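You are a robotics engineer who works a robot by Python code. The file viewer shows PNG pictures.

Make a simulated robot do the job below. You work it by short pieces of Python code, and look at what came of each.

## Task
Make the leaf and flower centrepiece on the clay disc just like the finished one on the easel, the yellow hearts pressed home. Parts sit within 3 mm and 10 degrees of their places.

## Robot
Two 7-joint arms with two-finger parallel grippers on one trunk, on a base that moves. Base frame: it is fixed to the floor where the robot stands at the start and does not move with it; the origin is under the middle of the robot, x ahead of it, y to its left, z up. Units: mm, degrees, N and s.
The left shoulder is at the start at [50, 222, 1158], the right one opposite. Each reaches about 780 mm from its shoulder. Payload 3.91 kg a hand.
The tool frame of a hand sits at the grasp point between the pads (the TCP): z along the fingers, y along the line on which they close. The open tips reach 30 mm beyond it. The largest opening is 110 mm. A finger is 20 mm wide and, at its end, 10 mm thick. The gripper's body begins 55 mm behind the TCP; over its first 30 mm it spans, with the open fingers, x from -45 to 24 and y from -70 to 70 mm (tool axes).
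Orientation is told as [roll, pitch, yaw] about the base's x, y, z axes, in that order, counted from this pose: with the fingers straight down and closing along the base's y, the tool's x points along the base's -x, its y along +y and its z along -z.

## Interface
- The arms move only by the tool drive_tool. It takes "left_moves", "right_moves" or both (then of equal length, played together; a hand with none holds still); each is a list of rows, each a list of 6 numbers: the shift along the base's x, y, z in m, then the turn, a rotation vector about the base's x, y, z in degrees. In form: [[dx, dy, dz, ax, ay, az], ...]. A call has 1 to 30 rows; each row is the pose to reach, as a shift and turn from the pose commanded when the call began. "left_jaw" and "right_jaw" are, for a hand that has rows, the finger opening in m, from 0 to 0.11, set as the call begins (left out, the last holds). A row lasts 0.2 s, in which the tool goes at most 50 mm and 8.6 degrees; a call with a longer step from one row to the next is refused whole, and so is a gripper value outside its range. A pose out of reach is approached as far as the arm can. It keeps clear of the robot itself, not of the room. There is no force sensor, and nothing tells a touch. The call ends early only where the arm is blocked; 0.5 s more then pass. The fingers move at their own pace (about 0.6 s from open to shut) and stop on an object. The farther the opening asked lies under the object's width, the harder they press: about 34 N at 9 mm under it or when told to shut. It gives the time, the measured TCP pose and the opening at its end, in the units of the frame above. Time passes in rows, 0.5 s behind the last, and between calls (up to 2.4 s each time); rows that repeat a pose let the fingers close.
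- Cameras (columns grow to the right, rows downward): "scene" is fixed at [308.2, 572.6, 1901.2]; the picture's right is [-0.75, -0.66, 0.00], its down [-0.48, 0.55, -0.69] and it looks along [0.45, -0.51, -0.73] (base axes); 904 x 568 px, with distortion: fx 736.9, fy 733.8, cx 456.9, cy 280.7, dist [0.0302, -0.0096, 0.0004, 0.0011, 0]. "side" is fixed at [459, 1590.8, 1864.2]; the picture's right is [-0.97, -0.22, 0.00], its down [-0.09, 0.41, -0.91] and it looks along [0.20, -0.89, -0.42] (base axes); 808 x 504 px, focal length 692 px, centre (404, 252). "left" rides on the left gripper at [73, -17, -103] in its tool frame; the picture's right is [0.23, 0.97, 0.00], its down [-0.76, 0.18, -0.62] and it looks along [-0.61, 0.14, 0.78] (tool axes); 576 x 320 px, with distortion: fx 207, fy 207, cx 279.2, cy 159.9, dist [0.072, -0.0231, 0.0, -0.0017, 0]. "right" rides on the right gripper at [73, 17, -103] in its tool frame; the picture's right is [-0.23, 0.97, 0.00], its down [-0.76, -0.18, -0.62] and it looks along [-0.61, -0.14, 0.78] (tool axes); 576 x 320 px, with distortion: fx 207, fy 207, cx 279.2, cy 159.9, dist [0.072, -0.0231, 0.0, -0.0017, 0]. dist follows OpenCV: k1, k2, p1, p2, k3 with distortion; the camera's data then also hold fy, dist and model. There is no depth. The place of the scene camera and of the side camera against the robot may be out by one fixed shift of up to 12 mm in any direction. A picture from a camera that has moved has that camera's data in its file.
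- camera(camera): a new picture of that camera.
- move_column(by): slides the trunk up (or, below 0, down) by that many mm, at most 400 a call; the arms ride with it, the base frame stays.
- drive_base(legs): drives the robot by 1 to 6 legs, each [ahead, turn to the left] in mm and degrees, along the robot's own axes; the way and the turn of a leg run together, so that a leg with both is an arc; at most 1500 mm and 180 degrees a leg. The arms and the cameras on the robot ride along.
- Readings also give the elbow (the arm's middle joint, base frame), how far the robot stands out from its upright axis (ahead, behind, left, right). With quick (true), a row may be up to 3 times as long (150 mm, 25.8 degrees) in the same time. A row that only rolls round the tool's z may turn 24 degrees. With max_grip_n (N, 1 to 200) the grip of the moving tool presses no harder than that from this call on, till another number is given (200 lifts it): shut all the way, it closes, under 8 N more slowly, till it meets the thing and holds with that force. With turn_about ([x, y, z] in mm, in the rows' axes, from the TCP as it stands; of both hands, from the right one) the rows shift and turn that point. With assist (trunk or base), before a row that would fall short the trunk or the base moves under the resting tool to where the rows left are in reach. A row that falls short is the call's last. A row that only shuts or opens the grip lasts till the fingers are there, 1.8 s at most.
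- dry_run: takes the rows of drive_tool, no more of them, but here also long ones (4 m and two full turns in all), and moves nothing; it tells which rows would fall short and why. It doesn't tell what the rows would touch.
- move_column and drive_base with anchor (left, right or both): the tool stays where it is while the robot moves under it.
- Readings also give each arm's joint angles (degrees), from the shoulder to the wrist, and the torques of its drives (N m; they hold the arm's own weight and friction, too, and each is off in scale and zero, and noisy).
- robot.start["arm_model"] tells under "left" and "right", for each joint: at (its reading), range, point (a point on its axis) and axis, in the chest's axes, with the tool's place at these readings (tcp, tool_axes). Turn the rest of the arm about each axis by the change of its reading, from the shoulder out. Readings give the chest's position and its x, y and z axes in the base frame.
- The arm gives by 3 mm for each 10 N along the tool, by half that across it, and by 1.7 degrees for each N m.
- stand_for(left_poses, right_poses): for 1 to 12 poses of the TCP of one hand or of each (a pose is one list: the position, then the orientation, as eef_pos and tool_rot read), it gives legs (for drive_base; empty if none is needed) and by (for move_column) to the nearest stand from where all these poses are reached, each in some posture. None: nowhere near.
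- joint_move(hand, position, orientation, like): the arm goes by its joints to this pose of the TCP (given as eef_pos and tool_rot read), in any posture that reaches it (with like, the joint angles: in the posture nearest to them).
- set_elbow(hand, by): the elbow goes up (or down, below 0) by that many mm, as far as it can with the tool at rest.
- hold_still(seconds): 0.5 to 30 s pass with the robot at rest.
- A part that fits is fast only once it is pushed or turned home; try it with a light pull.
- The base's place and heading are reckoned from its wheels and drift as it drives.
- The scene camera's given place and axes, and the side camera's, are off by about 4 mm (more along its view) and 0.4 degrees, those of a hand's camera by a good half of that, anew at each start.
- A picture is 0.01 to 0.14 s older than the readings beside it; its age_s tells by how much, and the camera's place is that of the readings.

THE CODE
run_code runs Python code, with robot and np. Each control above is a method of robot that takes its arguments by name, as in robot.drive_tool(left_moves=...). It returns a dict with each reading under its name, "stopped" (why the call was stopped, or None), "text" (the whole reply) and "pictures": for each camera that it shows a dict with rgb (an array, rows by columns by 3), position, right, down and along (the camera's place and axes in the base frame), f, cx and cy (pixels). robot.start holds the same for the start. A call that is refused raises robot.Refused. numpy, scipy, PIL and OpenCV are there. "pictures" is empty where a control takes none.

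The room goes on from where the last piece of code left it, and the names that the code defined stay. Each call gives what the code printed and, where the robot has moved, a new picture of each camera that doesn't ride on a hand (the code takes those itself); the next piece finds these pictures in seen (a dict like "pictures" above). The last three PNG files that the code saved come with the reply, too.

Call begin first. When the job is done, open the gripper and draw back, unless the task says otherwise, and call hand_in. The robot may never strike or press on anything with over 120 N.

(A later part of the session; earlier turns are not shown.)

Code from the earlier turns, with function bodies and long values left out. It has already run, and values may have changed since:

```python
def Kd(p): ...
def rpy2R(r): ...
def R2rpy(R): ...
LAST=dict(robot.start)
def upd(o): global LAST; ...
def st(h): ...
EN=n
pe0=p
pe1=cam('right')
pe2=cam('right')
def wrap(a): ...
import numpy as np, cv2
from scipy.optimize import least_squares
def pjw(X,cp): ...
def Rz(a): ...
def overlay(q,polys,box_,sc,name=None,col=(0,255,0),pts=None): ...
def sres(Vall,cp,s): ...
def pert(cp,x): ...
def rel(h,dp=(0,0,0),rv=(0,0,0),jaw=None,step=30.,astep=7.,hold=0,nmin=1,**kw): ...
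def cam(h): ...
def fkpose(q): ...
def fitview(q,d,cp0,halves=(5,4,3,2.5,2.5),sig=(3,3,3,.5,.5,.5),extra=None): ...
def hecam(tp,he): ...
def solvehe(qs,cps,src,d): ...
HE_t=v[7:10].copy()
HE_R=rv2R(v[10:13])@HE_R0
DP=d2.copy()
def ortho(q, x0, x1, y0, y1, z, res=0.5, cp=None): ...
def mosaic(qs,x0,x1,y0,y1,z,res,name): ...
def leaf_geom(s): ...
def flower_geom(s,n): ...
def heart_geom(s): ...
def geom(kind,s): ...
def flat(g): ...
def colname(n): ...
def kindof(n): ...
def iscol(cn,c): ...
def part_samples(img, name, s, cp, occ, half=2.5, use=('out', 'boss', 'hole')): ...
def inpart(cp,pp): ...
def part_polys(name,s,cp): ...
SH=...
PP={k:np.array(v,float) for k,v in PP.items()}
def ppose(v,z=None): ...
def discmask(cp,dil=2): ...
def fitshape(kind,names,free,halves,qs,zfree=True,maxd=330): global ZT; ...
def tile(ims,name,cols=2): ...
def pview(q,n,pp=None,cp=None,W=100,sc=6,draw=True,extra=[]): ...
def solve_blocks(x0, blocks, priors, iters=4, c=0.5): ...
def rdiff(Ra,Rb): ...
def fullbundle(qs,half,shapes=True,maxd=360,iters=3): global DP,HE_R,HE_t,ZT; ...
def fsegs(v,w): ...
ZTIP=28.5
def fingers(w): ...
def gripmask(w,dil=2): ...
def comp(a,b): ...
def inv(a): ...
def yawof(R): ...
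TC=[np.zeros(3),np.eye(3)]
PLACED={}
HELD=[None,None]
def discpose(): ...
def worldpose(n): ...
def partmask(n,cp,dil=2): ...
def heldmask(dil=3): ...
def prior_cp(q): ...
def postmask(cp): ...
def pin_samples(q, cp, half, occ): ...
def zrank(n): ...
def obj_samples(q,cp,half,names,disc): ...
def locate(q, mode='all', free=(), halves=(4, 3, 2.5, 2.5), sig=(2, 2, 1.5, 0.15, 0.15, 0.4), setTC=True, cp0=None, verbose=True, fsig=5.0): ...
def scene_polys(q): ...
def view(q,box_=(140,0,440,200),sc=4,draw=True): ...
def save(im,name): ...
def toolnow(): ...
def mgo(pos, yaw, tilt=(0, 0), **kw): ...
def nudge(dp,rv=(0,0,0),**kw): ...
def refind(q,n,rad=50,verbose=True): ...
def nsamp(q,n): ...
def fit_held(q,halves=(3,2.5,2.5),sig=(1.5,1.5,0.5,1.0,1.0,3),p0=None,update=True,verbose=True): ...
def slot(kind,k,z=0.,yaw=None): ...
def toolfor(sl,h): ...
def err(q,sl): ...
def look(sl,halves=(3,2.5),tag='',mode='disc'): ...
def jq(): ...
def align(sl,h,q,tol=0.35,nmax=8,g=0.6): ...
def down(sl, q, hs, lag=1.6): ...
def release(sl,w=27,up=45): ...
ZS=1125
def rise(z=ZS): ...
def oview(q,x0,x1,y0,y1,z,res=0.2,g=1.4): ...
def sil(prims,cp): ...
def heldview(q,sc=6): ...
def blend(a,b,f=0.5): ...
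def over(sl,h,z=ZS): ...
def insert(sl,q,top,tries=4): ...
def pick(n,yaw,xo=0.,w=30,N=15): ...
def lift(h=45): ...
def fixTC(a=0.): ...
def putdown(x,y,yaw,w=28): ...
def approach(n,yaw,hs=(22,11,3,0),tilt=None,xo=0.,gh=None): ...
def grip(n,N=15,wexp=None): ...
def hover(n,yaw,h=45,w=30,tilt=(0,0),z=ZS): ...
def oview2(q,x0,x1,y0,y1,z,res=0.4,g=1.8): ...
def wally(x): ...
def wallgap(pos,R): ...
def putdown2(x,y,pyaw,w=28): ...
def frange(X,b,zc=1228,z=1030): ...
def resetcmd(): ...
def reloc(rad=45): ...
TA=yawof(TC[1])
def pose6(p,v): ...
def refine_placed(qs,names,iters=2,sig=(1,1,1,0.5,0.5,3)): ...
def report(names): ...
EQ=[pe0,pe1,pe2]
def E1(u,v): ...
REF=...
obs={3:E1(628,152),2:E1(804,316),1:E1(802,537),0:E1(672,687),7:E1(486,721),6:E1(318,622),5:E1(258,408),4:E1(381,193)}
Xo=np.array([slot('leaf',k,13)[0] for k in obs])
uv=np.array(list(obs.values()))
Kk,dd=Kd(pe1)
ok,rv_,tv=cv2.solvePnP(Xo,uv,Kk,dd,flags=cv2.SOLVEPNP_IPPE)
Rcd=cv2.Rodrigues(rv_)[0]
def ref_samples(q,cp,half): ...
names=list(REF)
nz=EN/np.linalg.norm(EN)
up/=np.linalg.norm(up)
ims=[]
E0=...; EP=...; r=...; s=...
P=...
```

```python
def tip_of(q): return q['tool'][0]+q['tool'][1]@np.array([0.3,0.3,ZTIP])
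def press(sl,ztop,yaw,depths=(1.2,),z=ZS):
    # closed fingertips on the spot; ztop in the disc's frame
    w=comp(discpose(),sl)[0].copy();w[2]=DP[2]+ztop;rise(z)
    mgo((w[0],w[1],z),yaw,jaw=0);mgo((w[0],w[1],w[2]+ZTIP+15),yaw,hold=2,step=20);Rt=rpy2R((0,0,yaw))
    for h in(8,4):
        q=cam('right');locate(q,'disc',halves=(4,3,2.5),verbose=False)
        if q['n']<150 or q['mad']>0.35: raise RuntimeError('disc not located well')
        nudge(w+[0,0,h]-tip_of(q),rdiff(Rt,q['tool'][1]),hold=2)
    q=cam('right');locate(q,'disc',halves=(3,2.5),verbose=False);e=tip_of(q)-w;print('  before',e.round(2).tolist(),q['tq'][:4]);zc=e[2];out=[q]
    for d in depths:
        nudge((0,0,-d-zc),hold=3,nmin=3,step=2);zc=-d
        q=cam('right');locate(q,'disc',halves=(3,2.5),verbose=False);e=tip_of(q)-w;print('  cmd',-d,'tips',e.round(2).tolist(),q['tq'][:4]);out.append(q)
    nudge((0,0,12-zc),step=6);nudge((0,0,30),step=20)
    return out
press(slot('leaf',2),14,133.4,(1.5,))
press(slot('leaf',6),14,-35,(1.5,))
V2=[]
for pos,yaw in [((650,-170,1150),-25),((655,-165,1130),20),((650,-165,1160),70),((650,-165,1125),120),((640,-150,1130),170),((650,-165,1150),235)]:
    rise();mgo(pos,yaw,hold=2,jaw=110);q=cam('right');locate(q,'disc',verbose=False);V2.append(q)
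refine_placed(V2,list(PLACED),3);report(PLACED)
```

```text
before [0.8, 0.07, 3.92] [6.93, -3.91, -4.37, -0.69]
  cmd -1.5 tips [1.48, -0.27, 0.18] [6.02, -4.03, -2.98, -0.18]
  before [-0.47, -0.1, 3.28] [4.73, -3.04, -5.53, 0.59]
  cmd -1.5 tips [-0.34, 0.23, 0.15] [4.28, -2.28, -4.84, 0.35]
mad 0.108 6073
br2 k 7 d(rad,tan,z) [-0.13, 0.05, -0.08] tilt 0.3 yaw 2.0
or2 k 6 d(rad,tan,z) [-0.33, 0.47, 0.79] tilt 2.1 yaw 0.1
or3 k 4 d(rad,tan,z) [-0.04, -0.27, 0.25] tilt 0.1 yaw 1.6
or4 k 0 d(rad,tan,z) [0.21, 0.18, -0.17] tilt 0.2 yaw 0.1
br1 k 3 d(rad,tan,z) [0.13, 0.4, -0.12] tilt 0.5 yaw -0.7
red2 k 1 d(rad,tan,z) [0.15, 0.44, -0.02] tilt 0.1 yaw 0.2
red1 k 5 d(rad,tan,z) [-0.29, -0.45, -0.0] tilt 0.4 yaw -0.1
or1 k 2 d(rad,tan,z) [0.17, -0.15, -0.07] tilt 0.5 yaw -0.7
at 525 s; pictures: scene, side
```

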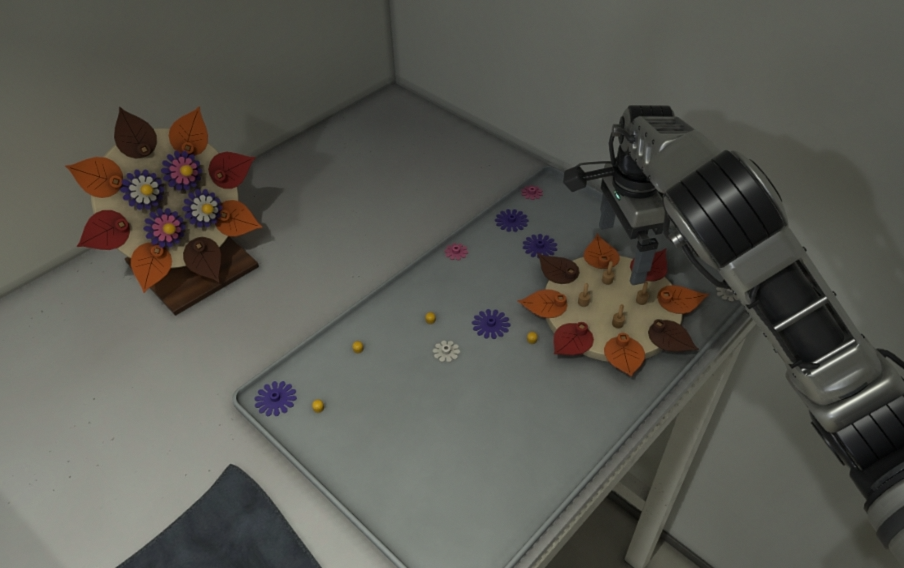

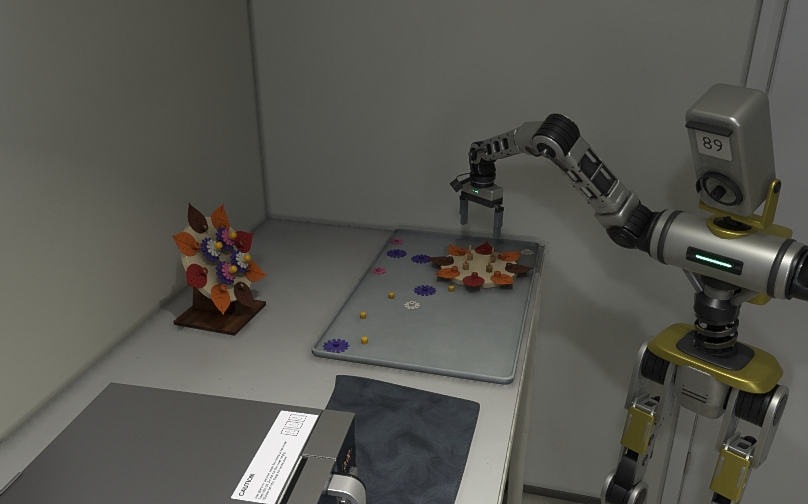

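```python
print(wallgap(np.array([*PP['wh1'][:2],1030]),rpy2R((0,0,-95))))
mgo((560,-230,ZS),-105,jaw=27);st('right')
q=hover('wh1',-95,45,27);save(view(q,(0,0,576,220),2.5),'a.png')
```

```text
18.898025973709593
right [560.4, -230.1, 1124.9] [0.2, 0.0, -104.4] w 85.9 q [155.8, 25.4, 77.4, 111.5, 36.5, 54.9, -142.4] el [451.2, -9.2, 1466.6] t 526.2
right [527.7, -324.4, 1071.6] [0.0, -0.2, -94.5] w 26.9 q [166.3, 42.1, 64.1, 103.4, 40.0, 50.4, -166.3] el [479.8, -99.2, 1434.0] t 530.1
 loc n=272 mad=0.10 dx=[0.97, -1.21, 2.19, 0.02, -0.07, -0.04, 0.14, 0.23, 0.06] ['or3', 'red1', 'wh1']
  wh1 [ 523.7 -323.2   18.6] (98, 32)
at 530 s; pictures: scene, side, a.png
```

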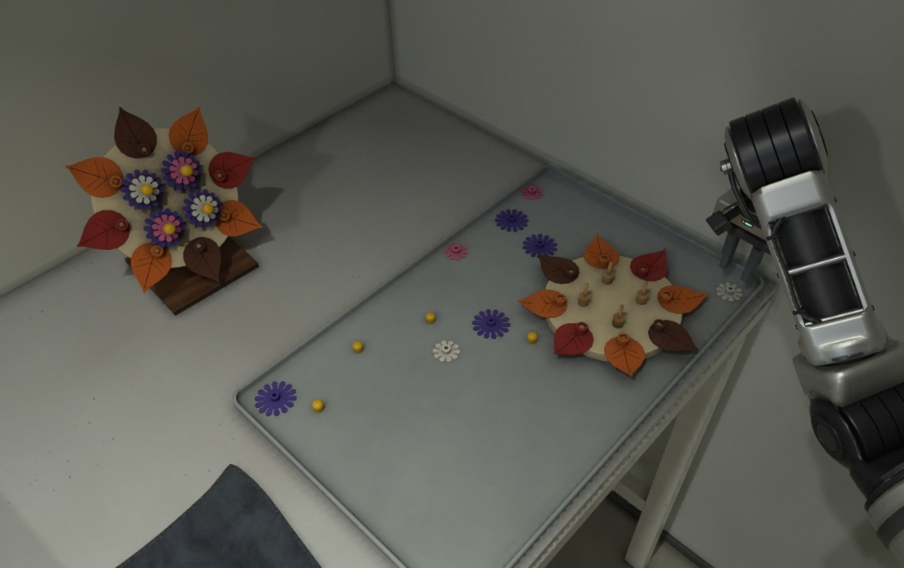

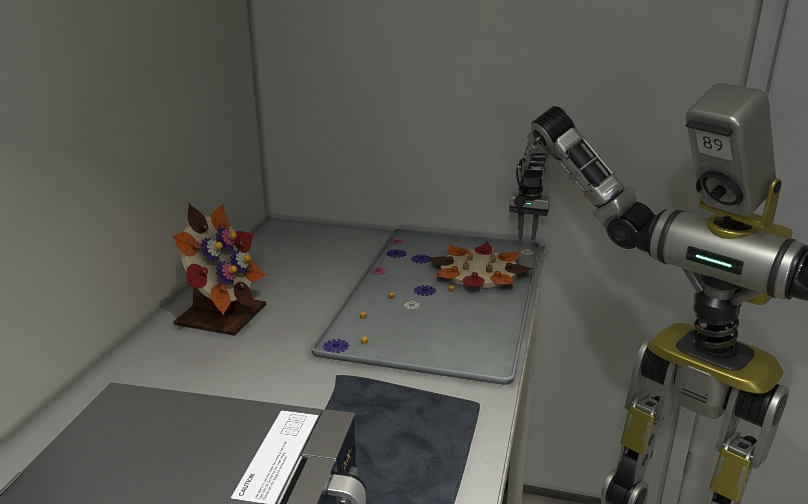

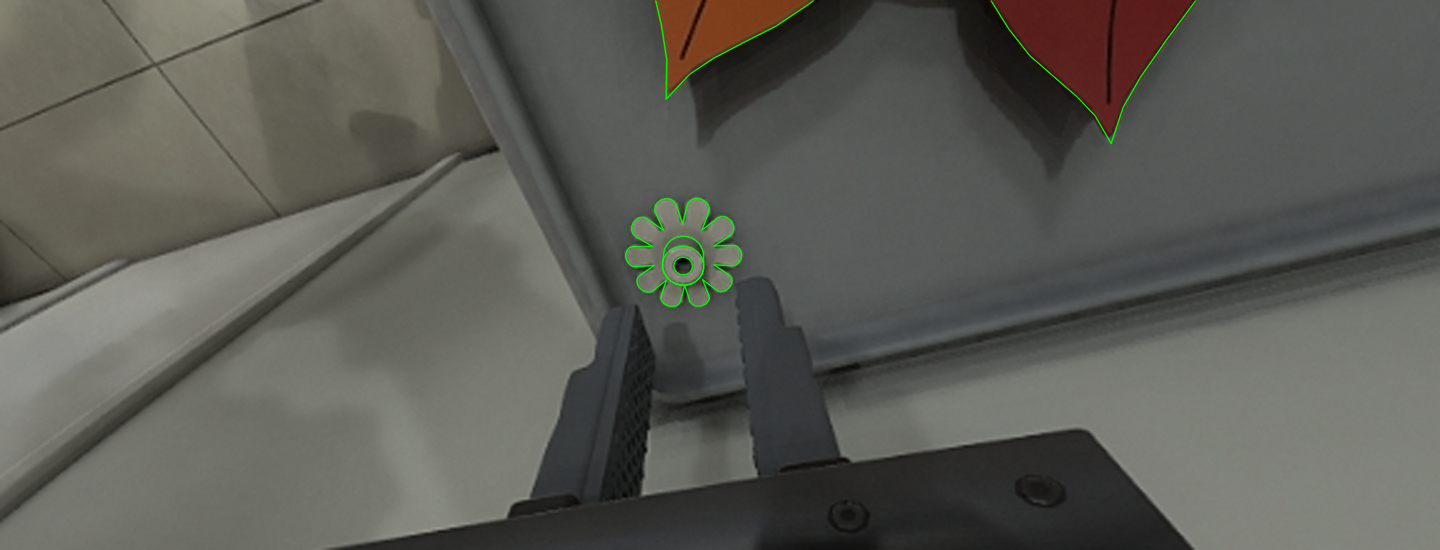

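```python
rel('right',jaw=23,hold=3);q=cam('right');locate(q,'all',['wh1'])
approach('wh1',-97);qa=grip('wh1');qb=lift();st('right');save(heldview(qb),'b.png')
rise();mgo((560,-230,ZS),-110);fixTC(TA)
q=putdown(720,65,200,24);save(view(q,sc=3),'a.png')
```

```text
loc n=267 mad=0.12 dx=[-0.39, 0.44, -0.27, 0.07, -0.01, -0.02, -0.03, -0.05, 0.02] ['or3', 'red1', 'wh1']
 h 22 part in tool [0.28, 0.64, 53.61] tips over tray 25.1 n 277 (85, 34) mad 0.13 dx [0.4, -0.2, 0.4, 0.0, -0.1, -0.0, 0.1, 0.1, -0.1]
 h 11 part in tool [0.98, 1.63, 43.66] tips over tray 15.2 n 291 (85, 36) mad 0.12 dx [-0.1, 0.0, -0.1, 0.0, -0.0, 0.1, -0.0, -0.0, 0.2]
 h 3 part in tool [-0.14, 0.63, 34.06] tips over tray 5.6 n 321 (79, 37) mad 0.14 dx [-0.3, -0.2, -0.1, 0.0, -0.0, 0.1, 0.0, 0.0, 0.1]
 h 0 part in tool [0.42, 0.14, 32.45] tips over tray 3.9 n 315 (80, 37) mad 0.15 dx [-0.1, -0.3, 0.2, -0.0, -0.0, -0.1, 0.0, -0.0, -0.4]
 width 12.9
 in tool [0.13, 0.03, 32.82] yaw 116.0 (50, 21) [0.3, 0.7, 0.1, -0.0, -0.0, 0.0, -0.3, -0.3, 0.2]
 held wh1 [0.9, 0.09, 31.73] tilt [0.1, 0.4] yaw 115.5 n 60 33 mad 0.34 sd [0.34, 0.26, 0.55, 1.24, 1.34, 1.02]
right [523.7, -322.7, 1073.6] [0.1, -0.3, -97.0] w 12.9 q [162.6, 42.6, 63.9, 104.5, 44.3, 52.1, -167.2] el [486.5, -83.8, 1428.8] t 538.6
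right [719.1, 67.3, 1053.8] [0.2, 0.0, -159.5] w 12.9 q [107.1, 7.0, 104.0, 86.3, 71.3, 75.5, -50.2] el [465.2, 187.9, 1309.5] t 545.4
  over tray 24.9 760 0.20
  over tray 8.7 737 0.17
  over tray 3.3 722 0.19
  over tray 0.2 727 0.19
 loc n=891 mad=0.19 dx=[-0.08, 0.42, 0.48, -0.03, -0.09, 0.1, 0.05, -0.17, 0.04] ['disc', 'br2', 'or4', 'red2', 'pur3', 'wh1', 'wh2', 'y3']
[720.5  64.4 -43.7] (94, 32)
at 551 s; pictures: scene, side, b.png, a.png
```

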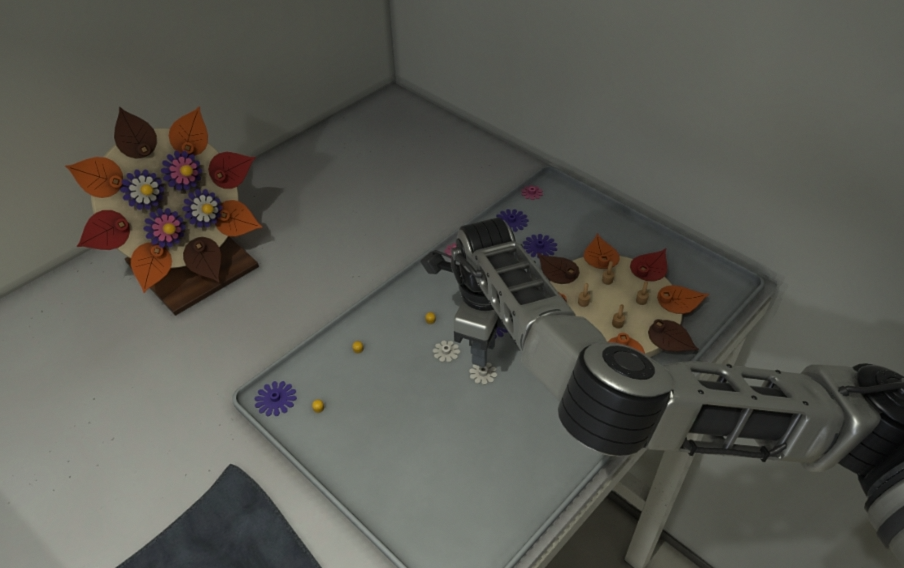

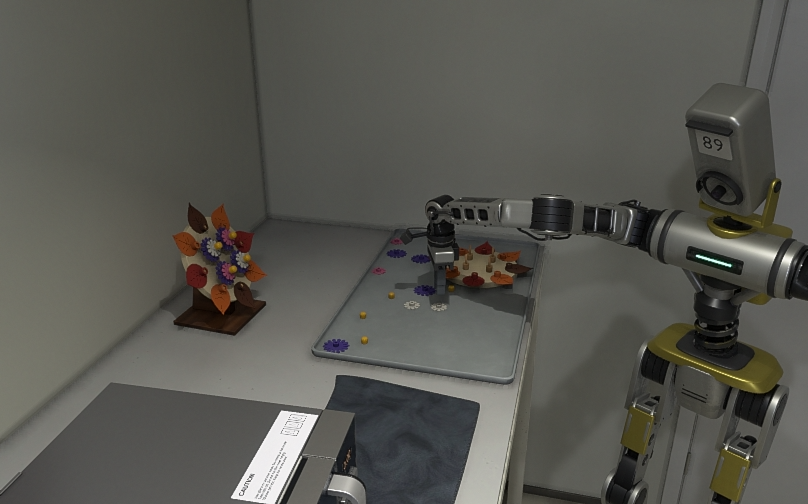

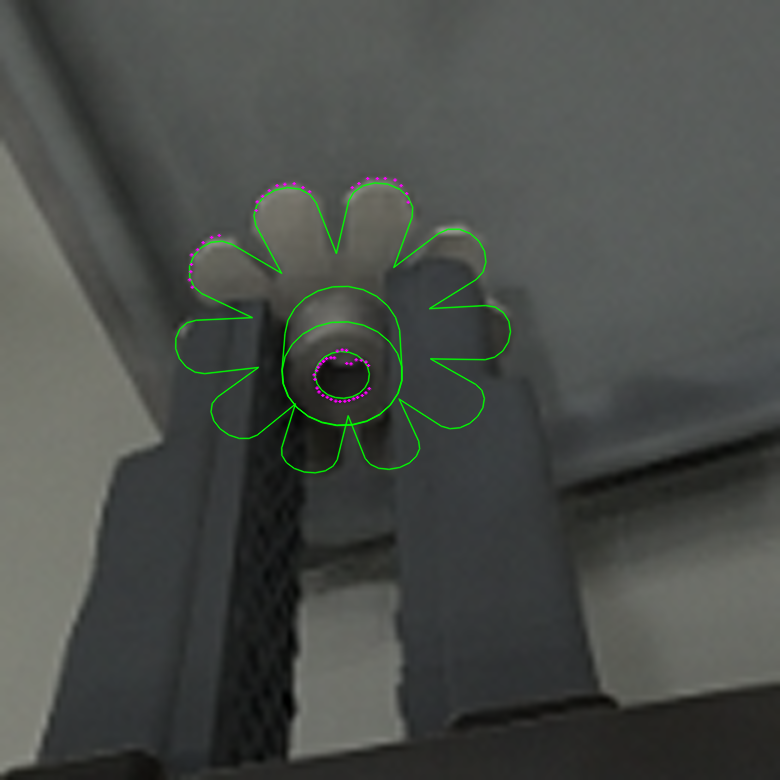

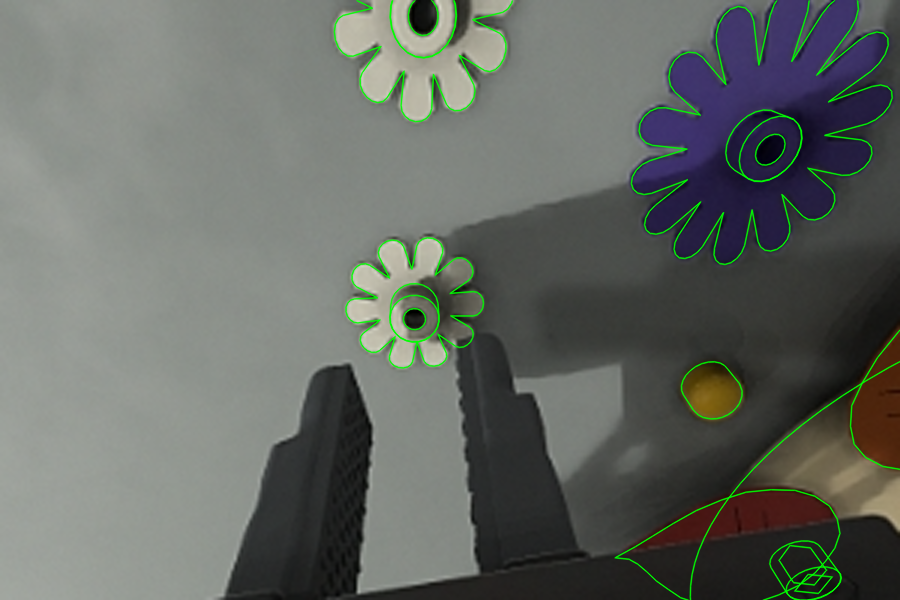

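```python
rise(1150);mgo((620,200,1200),130);mgo((560,300,1200),120);st('right')
print(LAST['stands out'])
o=upd(robot.drive_base(legs=[[0,-52.3],[193.5,0],[0,27.9]]));print(o['stopped'],LAST['robot x, y, heading']);resetcmd();st('right')
mgo((800,-120,1170),60,hold=2,jaw=110);st('right')
q=reloc();TA=yawof(TC[1]);save(view(q,(0,0,576,220),2.5),'a.png')
```

```text
right [557.6, 300.9, 1200.2] [0.4, -0.1, 120.2] w 23.8 q [140.6, -19.4, 137.5, 84.1, 39.3, 77.7, 81.3] el [294.8, 186.2, 1439.9] t 556.8
[535.0, 293.0, 528.0, 382.0]
None [248.8, 73.1, 36.0]
right [809.0, 108.4, 1201.0] [0.1, -0.1, 97.3] w 23.8 q [140.6, -19.7, 137.3, 84.3, 39.5, 77.6, 80.7] el [521.9, 104.2, 1441.5] t 562.2
right [798.7, -117.6, 1168.7] [0.1, -0.1, 60.3] w 109.8 q [141.6, -3.8, 117.3, 101.2, 38.6, 67.4, 82.6] el [575.9, 37.5, 1456.5] t 564.4
 coarse (7183.0, np.float64(0.0), 0.0, -1.5) 7906
 loc n=697 mad=0.08 dx=[-0.93, -0.98, -1.51, 0.05, -0.22, -0.02] ['br2', 'or4', 'red2', 'pur1', 'pur2', 'pur3', 'y3']
 loc n=698 mad=0.08 dx=[-0.43, -0.12, -0.26, 0.06, -0.22, -0.01] ['br2', 'or4', 'red2', 'pur1', 'pur2', 'pur3', 'y3']
 loc n=698 mad=0.08 dx=[-0.41, -0.1, -0.27, 0.06, -0.22, -0.0] ['br2', 'or4', 'red2', 'pur1', 'pur2', 'pur3', 'y3']
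 TC [ 0.2  3.1 -0.2] -0.2864873943595678
at 564 s; pictures: scene, side, a.png
```

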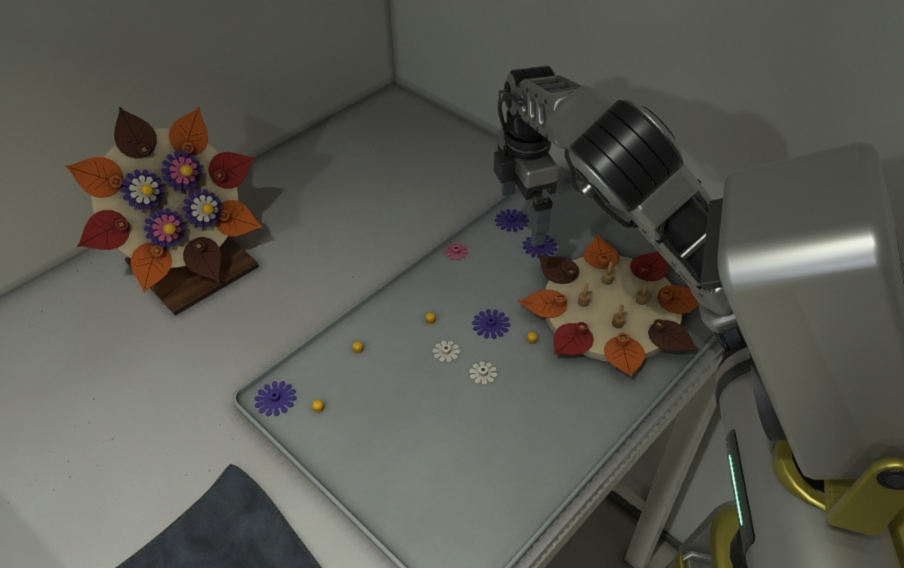

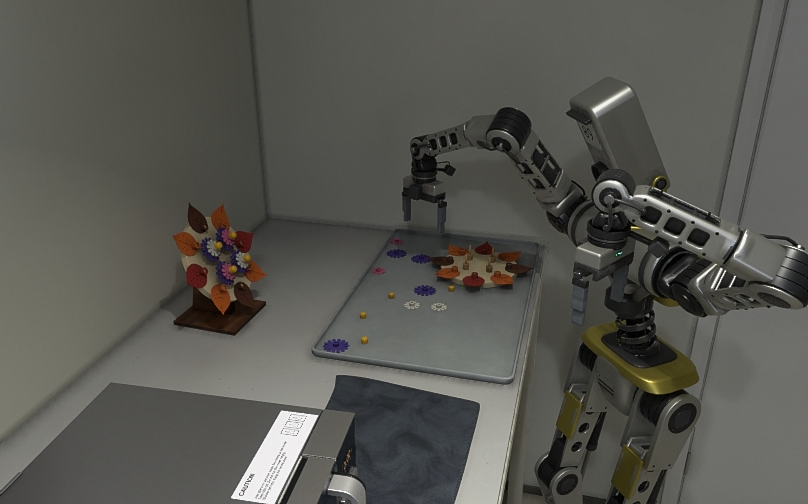

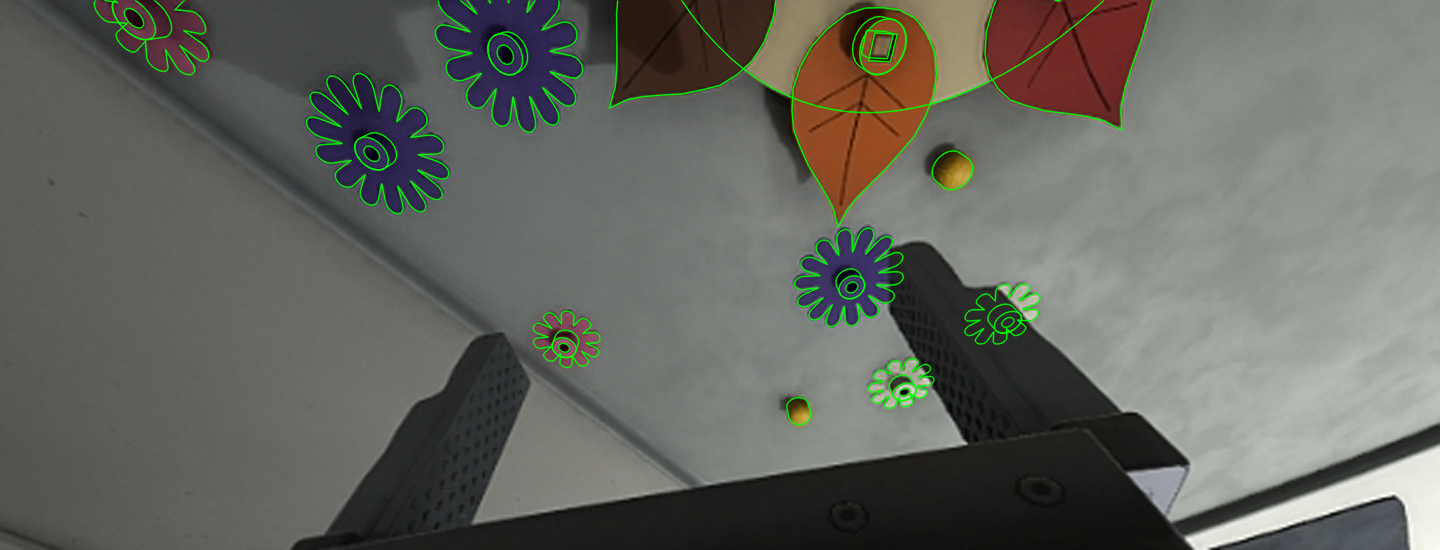

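```python
print(wallgap(np.array([*PP['pink1'][:2],1030]),rpy2R((0,0,-1))))
mgo((880,-240,ZS),-1,jaw=26,hold=2);st('right')
qa,qb=pick('pink1',-1,w=26);st('right');save(heldview(qb),'b.png')
rise();mgo((880,-240,ZS),-1);fixTC(TA)
q=putdown(865,-70,20,24);save(view(q,sc=3),'a.png')
```

```text
18.57885594217754
right [882.2, -238.1, 1125.4] [-0.2, -0.1, -0.6] w 57.6 q [123.7, 20.5, 106.6, 72.4, 49.9, 75.5, 133.8] el [679.5, -42.0, 1377.2] t 567.2
right [922.0, -316.5, 1069.2] [0.0, 0.2, -0.7] w 25.7 q [112.4, 41.2, 110.3, 45.1, 52.6, 79.2, 137.4] el [702.2, -133.3, 1301.9] t 570.1
 loc n=349 mad=0.07 dx=[0.53, -0.27, -0.75, 0.08, 0.02, 0.16, -0.27, 0.54, 0.06] ['pur1', 'pink1', 'pink2']
  pink1 [ 920.3 -314.3  -13.4] (92, 32)
 h 22 part in tool [0.5, -0.57, 53.07] tips over tray 24.6 n 339 (87, 34) mad 0.09 dx [-1.2, -1.2, -0.3, 0.3, -0.0, 0.1, -0.1, -0.0, 0.0]
 h 11 part in tool [0.36, -0.59, 43.02] tips over tray 14.5 n 315 (82, 36) mad 0.07 dx [-0.0, 0.1, 0.4, 0.1, -0.0, -0.1, -0.0, 0.1, -0.1]
 h 3 part in tool [1.46, 0.75, 35.25] tips over tray 6.7 n 317 (83, 37) mad 0.09 dx [-0.5, -0.3, 0.0, 0.0, 0.0, -0.1, -0.0, 0.0, 0.0]
 h 0 part in tool [0.67, 0.29, 31.41] tips over tray 2.9 n 320 (81, 38) mad 0.09 dx [0.5, 0.4, 0.0, 0.1, -0.0, 0.1, -0.1, -0.0, -0.2]
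 width 13.0
 in tool [0.75, 0.49, 31.8] yaw -11.9 (64, 20) [0.0, -0.2, -0.2, 0.0, -0.0, 0.0, -0.1, -0.3, 0.8]
 held pink1 [0.99, 0.51, 31.66] tilt [0.3, 0.7] yaw -12.0 n 56 9 mad 0.10 sd [0.27, 0.14, 0.49, 1.02, 0.73, 0.57]
right [921.3, -311.4, 1074.8] [-0.3, -0.1, -0.7] w 13.0 q [113.7, 40.2, 110.4, 46.9, 51.6, 78.3, 137.1] el [704.3, -128.2, 1310.2] t 577.6
right [866.6, -69.1, 1051.8] [0.2, 0.2, 20.2] w 13.0 q [118.1, -1.1, 121.5, 88.4, 57.4, 64.1, 124.2] el [645.0, 68.7, 1359.0] t 583.0
  over tray 23.5 694 0.14
  over tray 8.1 709 0.17
  over tray 3.5 704 0.17
  over tray 0.7 690 0.18
 loc n=728 mad=0.12 dx=[-0.46, 0.13, -0.09, 0.09, 0.01, -0.0, 0.68, 0.05, -0.04] ['pur1', 'pur2', 'pur3', 'pink1', 'pink2', 'wh2', 'y2', 'y4']
[867.4 -69.1   8.2] (94, 32)
at 589 s; pictures: scene, side, b.png, a.png
```

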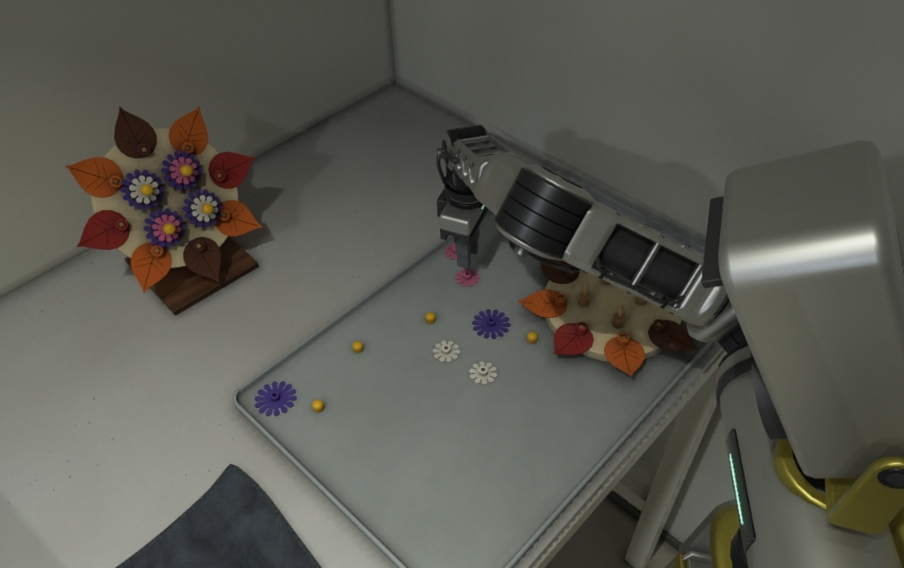

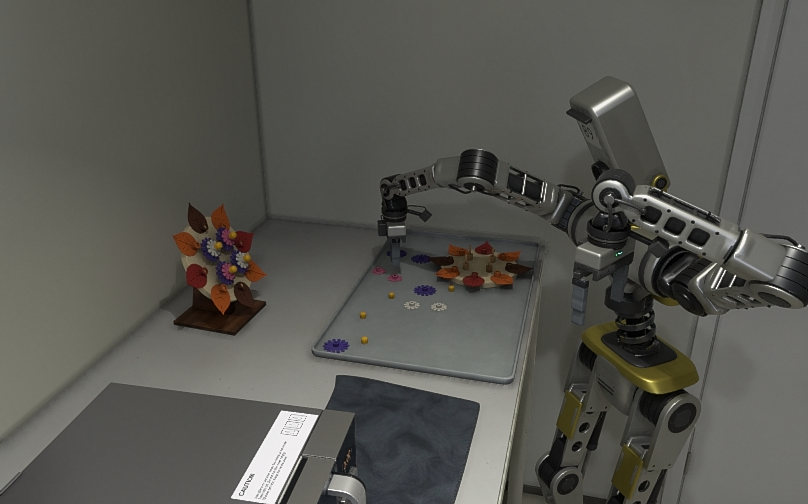

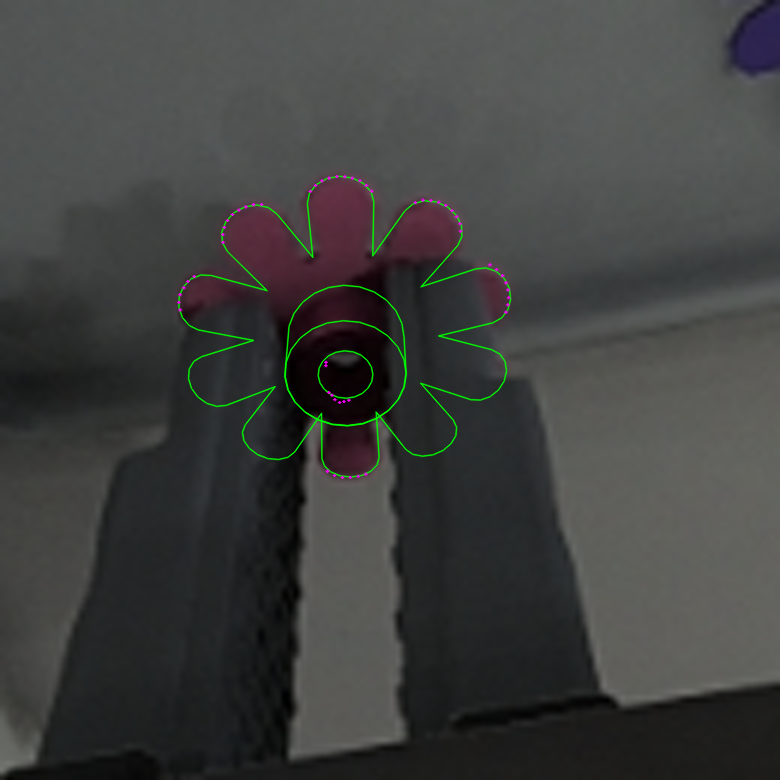

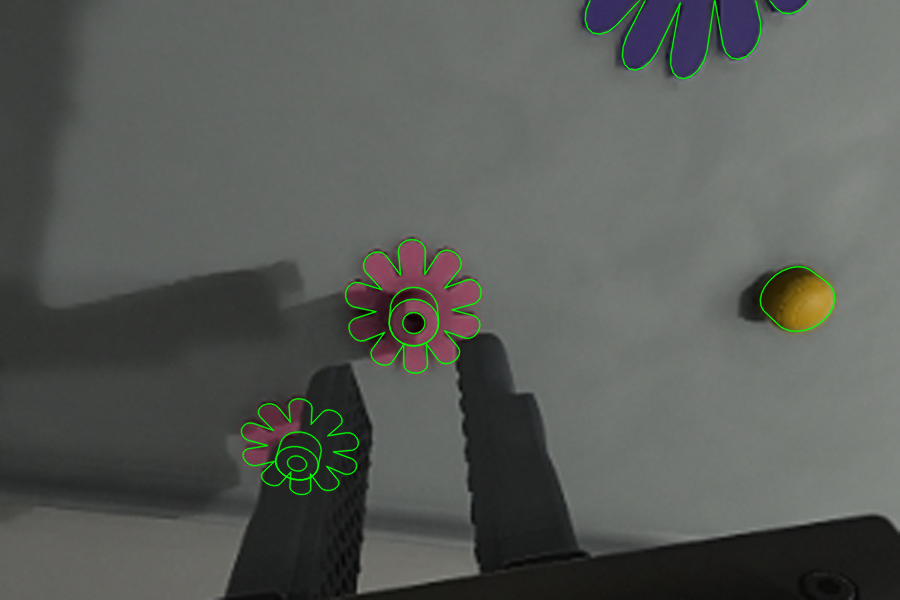

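```python
ZSL={'big':16.2,'small':26.1,'heart':36.1}
def fslot(k,pref):
    kind=kindof(HELD[0]);per={'big':360/14,'small':36.,'heart':1.}[kind];best=None
    for m in range(int(round(360/per))):
        s=slot(kind,k,ZSL[kind],45+m*per);y=R2rpy(toolfor(s,0)[1])[2]
        if best is None or abs(wrap(y-pref))<best[0]: best=(abs(wrap(y-pref)),s)
    return best[1]
qa,qb=pick('pur1',10,w=27);save(heldview(qb),'b.png');fixTC(TA)
sl=fslot(6,10);top=DP[12]-ZSL['big'];q=over(sl,top+14)
q=align(sl,top+3.7,q,0.6,3);save(view(q),'a.png')
```

```text
right [902.4, -227.9, 1069.5] [-0.1, 0.0, 10.1] w 27.1 q [117.2, 23.4, 113.1, 69.0, 52.2, 70.6, 125.5] el [692.9, -48.5, 1342.6] t 592.5
 loc n=441 mad=0.10 dx=[-1.03, -0.33, 0.66, 0.04, -0.14, -0.11, -0.2, 0.01, 0.11] ['pur1', 'pur2', 'pink1', 'pink2']
  pur1 [ 900.6 -229.1   14.1] (131, 33)
 h 22 part in tool [0.35, -0.58, 54.29] tips over tray 25.8 n 466 (131, 35) mad 0.11 dx [-0.4, 0.2, 0.0, 0.0, -0.1, -0.0, 0.0, -0.0, -0.1]
 h 11 part in tool [1.43, 0.21, 42.73] tips over tray 14.2 n 478 (132, 37) mad 0.13 dx [0.3, -0.2, -0.4, 0.1, -0.1, -0.1, -0.0, 0.0, -0.0]
 h 3 part in tool [0.68, 0.67, 35.2] tips over tray 6.7 n 463 (128, 38) mad 0.14 dx [0.0, -0.1, -0.0, 0.0, -0.1, -0.0, -0.0, -0.0, 0.0]
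 h 0 part in tool [1.08, 0.5, 31.2] tips over tray 2.7 n 454 (130, 39) mad 0.14 dx [-0.0, -0.5, -0.2, -0.0, -0.1, 0.0, -0.0, 0.0, -0.1]
 width 13.2
 in tool [0.76, 0.23, 31.25] yaw 3.9 (107, 13) [-0.5, 0.5, -0.3, 0.2, -0.1, 0.0, 0.3, -0.3, -0.2]
 held pur1 [1.21, 0.31, 30.39] tilt [0.2, 0.7] yaw 3.8 n 105 8 mad 0.08 sd [0.16, 0.09, 0.3, 0.52, 0.52, 0.23]
right [682.3, -198.3, 1130.7] [0.3, 0.0, 7.6] w 13.2 q [140.2, -3.3, 100.6, 125.6, 47.7, 59.8, 103.2] el [578.0, 36.0, 1454.2] t 603.3
   err [1.76, 0.26, 66.03] [-0.1, -0.0, 0.1] n 758 mad 0.11 tq [5.89, -2.95, -3.41, -2.22]
   err [-0.78, -0.32, 40.02] [-0.1, -0.1, -0.1] n 843 mad 0.13 tq [6.33, -4.45, -3.6, -1.95]
  al30.9 err [-0.41, -0.17, 30.63] [-0.1, -0.1, -0.0] n 886 mad 0.13 tq [6.71, -3.61, -3.3, -1.6]
at 605 s; pictures: scene, side, b.png, a.png
```

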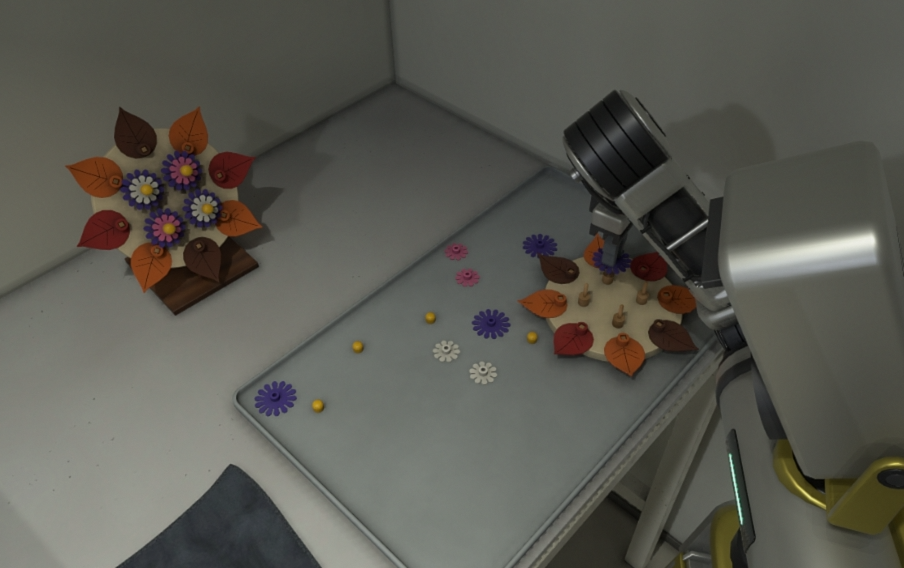

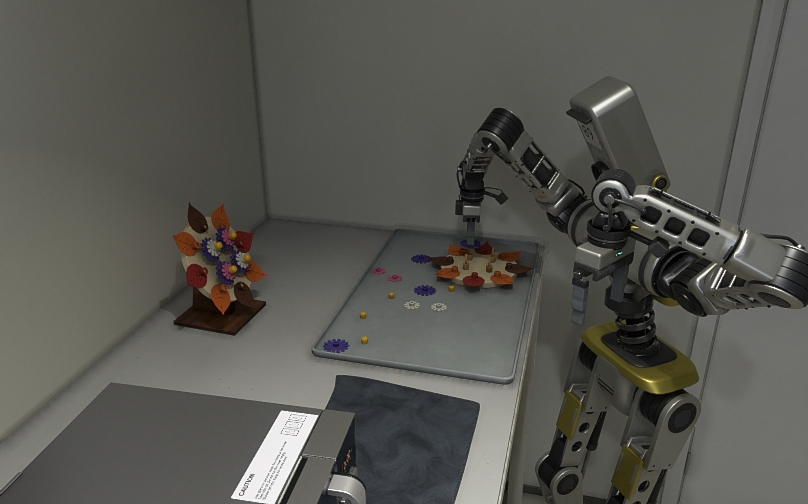

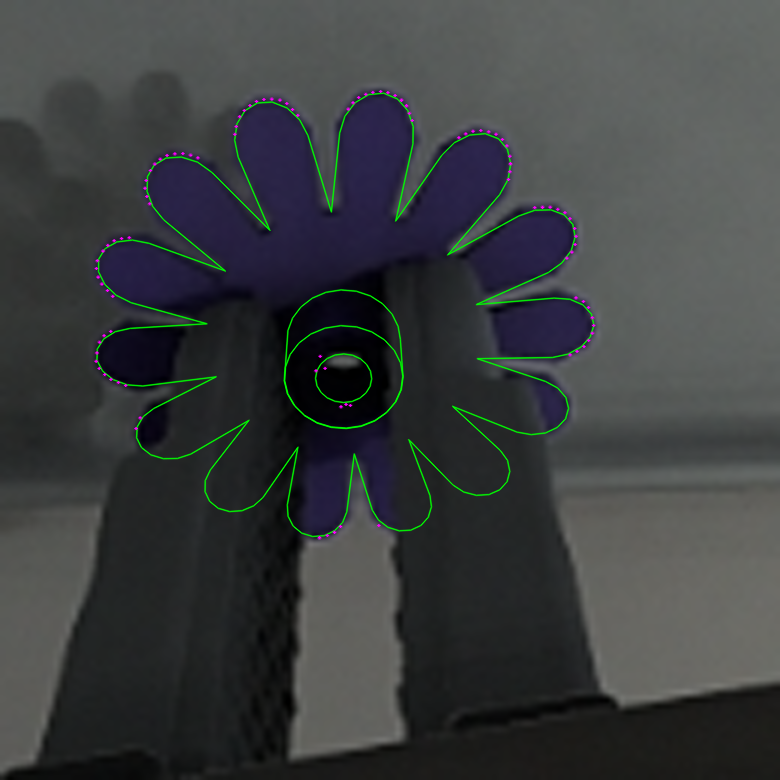

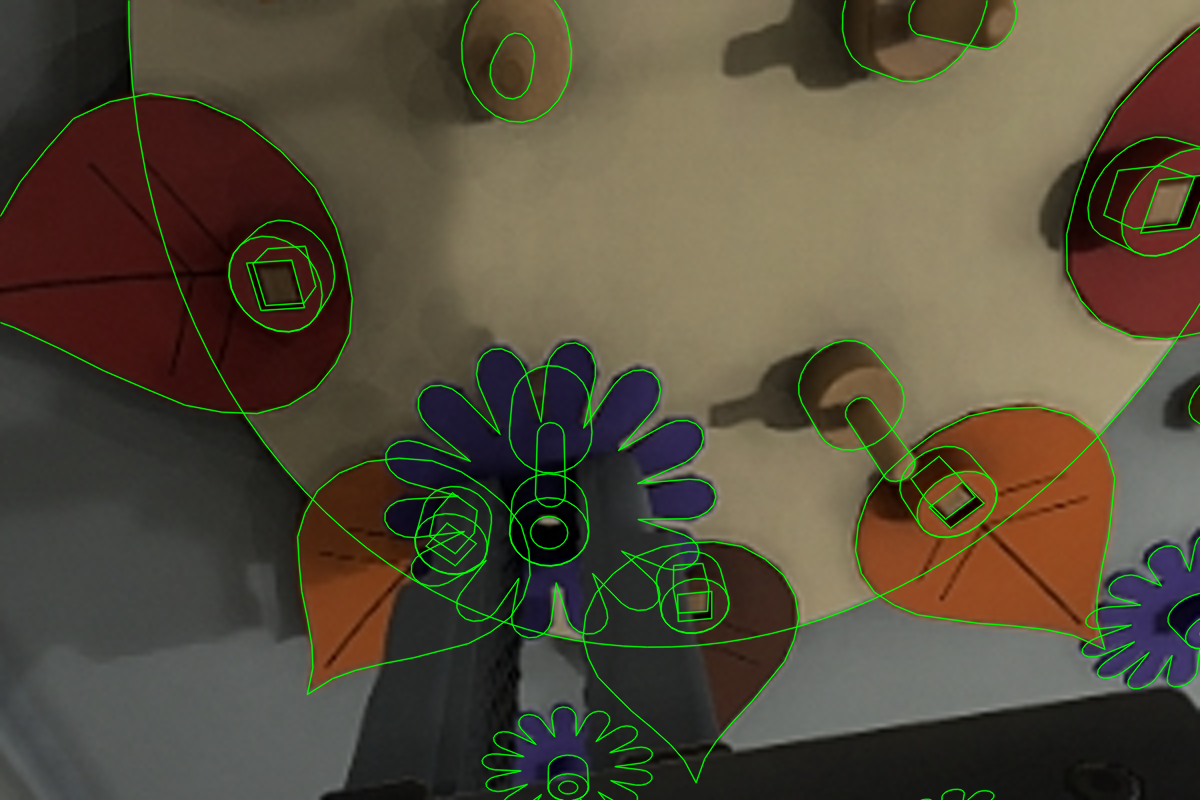

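```python
def down(sl,q,hs,lag=1.6,corr=0.):
    zc=q.get('zc',q['e'][2]) if corr else q['e'][2]
    for h in hs:
        e=q['e'][:2];c=-corr*e if np.linalg.norm(e)>0.4 else e*0
        nudge((c[0],c[1],h-zc),hold=2,nmin=2);zc=h;q=look(sl,tag='dn%.1f'%h);q['zc']=zc
        if q['e'][2]-h>lag: return q,False
    return q,True
def insert(sl,q,top,tries=4,zend=-0.2):
    q=align(sl,top+3.7,q,0.6,3)
    for tr in range(tries):
        q=align(sl,top+1.4,q,0.4,6)
        q,ok=down(sl,q,(top-0.8,top-2.6,top-4.4))
        if ok: break
        nudge((0,0,top+2.0-q['zc']),hold=1);q=look(sl,tag='back');fit_held(q,sig=(1,1,0.7,1.5,1.5,2),update=False)
    if not ok: raise RuntimeError('does not go on')
    p=fit_held(q,sig=(1,1,0.7,1.5,1.5,2),update=False)
    if np.linalg.norm(p[0]-HELD[1][0])>1.9 or np.linalg.norm(rdiff(p[1],HELD[1][1]))>3.5: raise RuntimeError('part shifted in the hand')
    n=max(2,int(np.ceil((top-4.4)/4)))
    q,ok=down(sl,q,np.linspace(top-4.4,zend,n+1)[1:],lag=2.2,corr=0.4)
    if not ok: raise RuntimeError('stuck on the way down')
    return q
def release(sl,w=24,up=55,slow=16):
    n=HELD[0]
    rel('right',jaw=w,hold=3)
    PLACED[n]=(sl[0].copy(),sl[1].copy());HELD[0]=None
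    nudge((0,0,slow),step=8);nudge((0,0,up-slow),step=20)
    q=cam('right');locate(q,'disc',[n],halves=(4,3,2.5,2.5))
    print(' placed',n,'offset',(PLACED[n][0]-sl[0]).round(2).tolist(),'yaw %.1f'%wrap(yawof(PLACED[n][1])-yawof(sl[1])),nsamp(q,n))
    return q
q=insert(sl,q,top);q=release(sl,slow=28);save(view(q),'a.png')
```

```text
al28.6 err [0.9, 0.05, 27.81] [-0.1, -0.1, -0.1] n 891 mad 0.13 tq [6.39, -4.08, -3.04, -1.73]
  al28.6 err [0.07, -0.54, 27.89] [-0.1, -0.1, -0.1] n 892 mad 0.14 tq [6.5, -3.43, -3.23, -1.81]
  al28.6 err [0.07, -0.45, 27.89] [-0.1, -0.1, -0.1] n 895 mad 0.14 tq [6.43, -3.7, -3.39, -1.66]
  al28.6 err [0.09, -0.46, 28.88] [-0.1, -0.1, -0.1] n 893 mad 0.14 tq [6.29, -3.88, -3.42, -2.0]
  al28.6 err [-0.32, 0.29, 27.93] [-0.1, -0.1, -0.0] n 893 mad 0.14 tq [5.83, -3.64, -2.93, -1.75]
  al28.6 err [-0.69, 0.3, 28.83] [-0.1, -0.1, -0.1] n 892 mad 0.14 tq [7.42, -4.07, -3.01, -1.99]
  dn26.4 err [-0.42, 0.26, 25.23] [-0.1, -0.1, -0.1] n 912 mad 0.13 tq [6.13, -4.05, -3.47, -1.95]
  dn24.6 err [-0.51, 0.29, 24.21] [-0.1, -0.1, -0.1] n 917 mad 0.14 tq [5.98, -3.73, -3.19, -1.5]
  dn22.8 err [-0.1, 0.56, 22.17] [-0.1, -0.1, -0.1] n 923 mad 0.14 tq [6.47, -3.59, -3.06, -1.82]
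 held pur1 [0.98, 0.08, 31.08] tilt [-0.6, 1.0] yaw 3.1 n 108 12 mad 0.16 sd [0.16, 0.09, 0.3, 0.53, 0.52, 0.23]
  dn18.9 err [-0.06, 0.55, 17.16] [-0.1, -0.1, -0.1] n 955 mad 0.14 tq [6.13, -3.23, -2.99, -1.69]
  dn15.1 err [-0.39, 0.09, 14.48] [-0.1, -0.1, -0.0] n 964 mad 0.14 tq [5.84, -4.07, -3.1, -1.69]
  dn11.3 err [0.06, -0.15, 10.49] [0.1, 0.1, -0.1] n 970 mad 0.15 tq [6.43, -3.02, -3.22, -2.58]
  dn7.5 err [0.1, -0.09, 7.36] [0.1, 0.1, -0.1] n 966 mad 0.15 tq [6.19, -3.98, -3.39, -2.85]
  dn3.6 err [0.2, 0.14, 3.37] [-0.0, -0.1, -0.0] n 981 mad 0.17 tq [6.08, -4.15, -3.17, -1.48]
  dn-0.2 err [0.12, 0.27, -0.24] [0.0, -0.1, -0.0] n 987 mad 0.16 tq [6.21, -4.34, -3.27, -1.3]
 loc n=946 mad=0.12 dx=[0.12, -0.45, 0.07, -0.08, -0.09, -0.01, 0.24, 0.06, -0.22] ['disc', 'br2', 'or2', 'or4', 'red2', 'red1', 'pur1']
 placed pur1 offset [0.22, -0.12, -0.0] yaw -0.2 (100, 0)
at 621 s; pictures: scene, side, a.png
```

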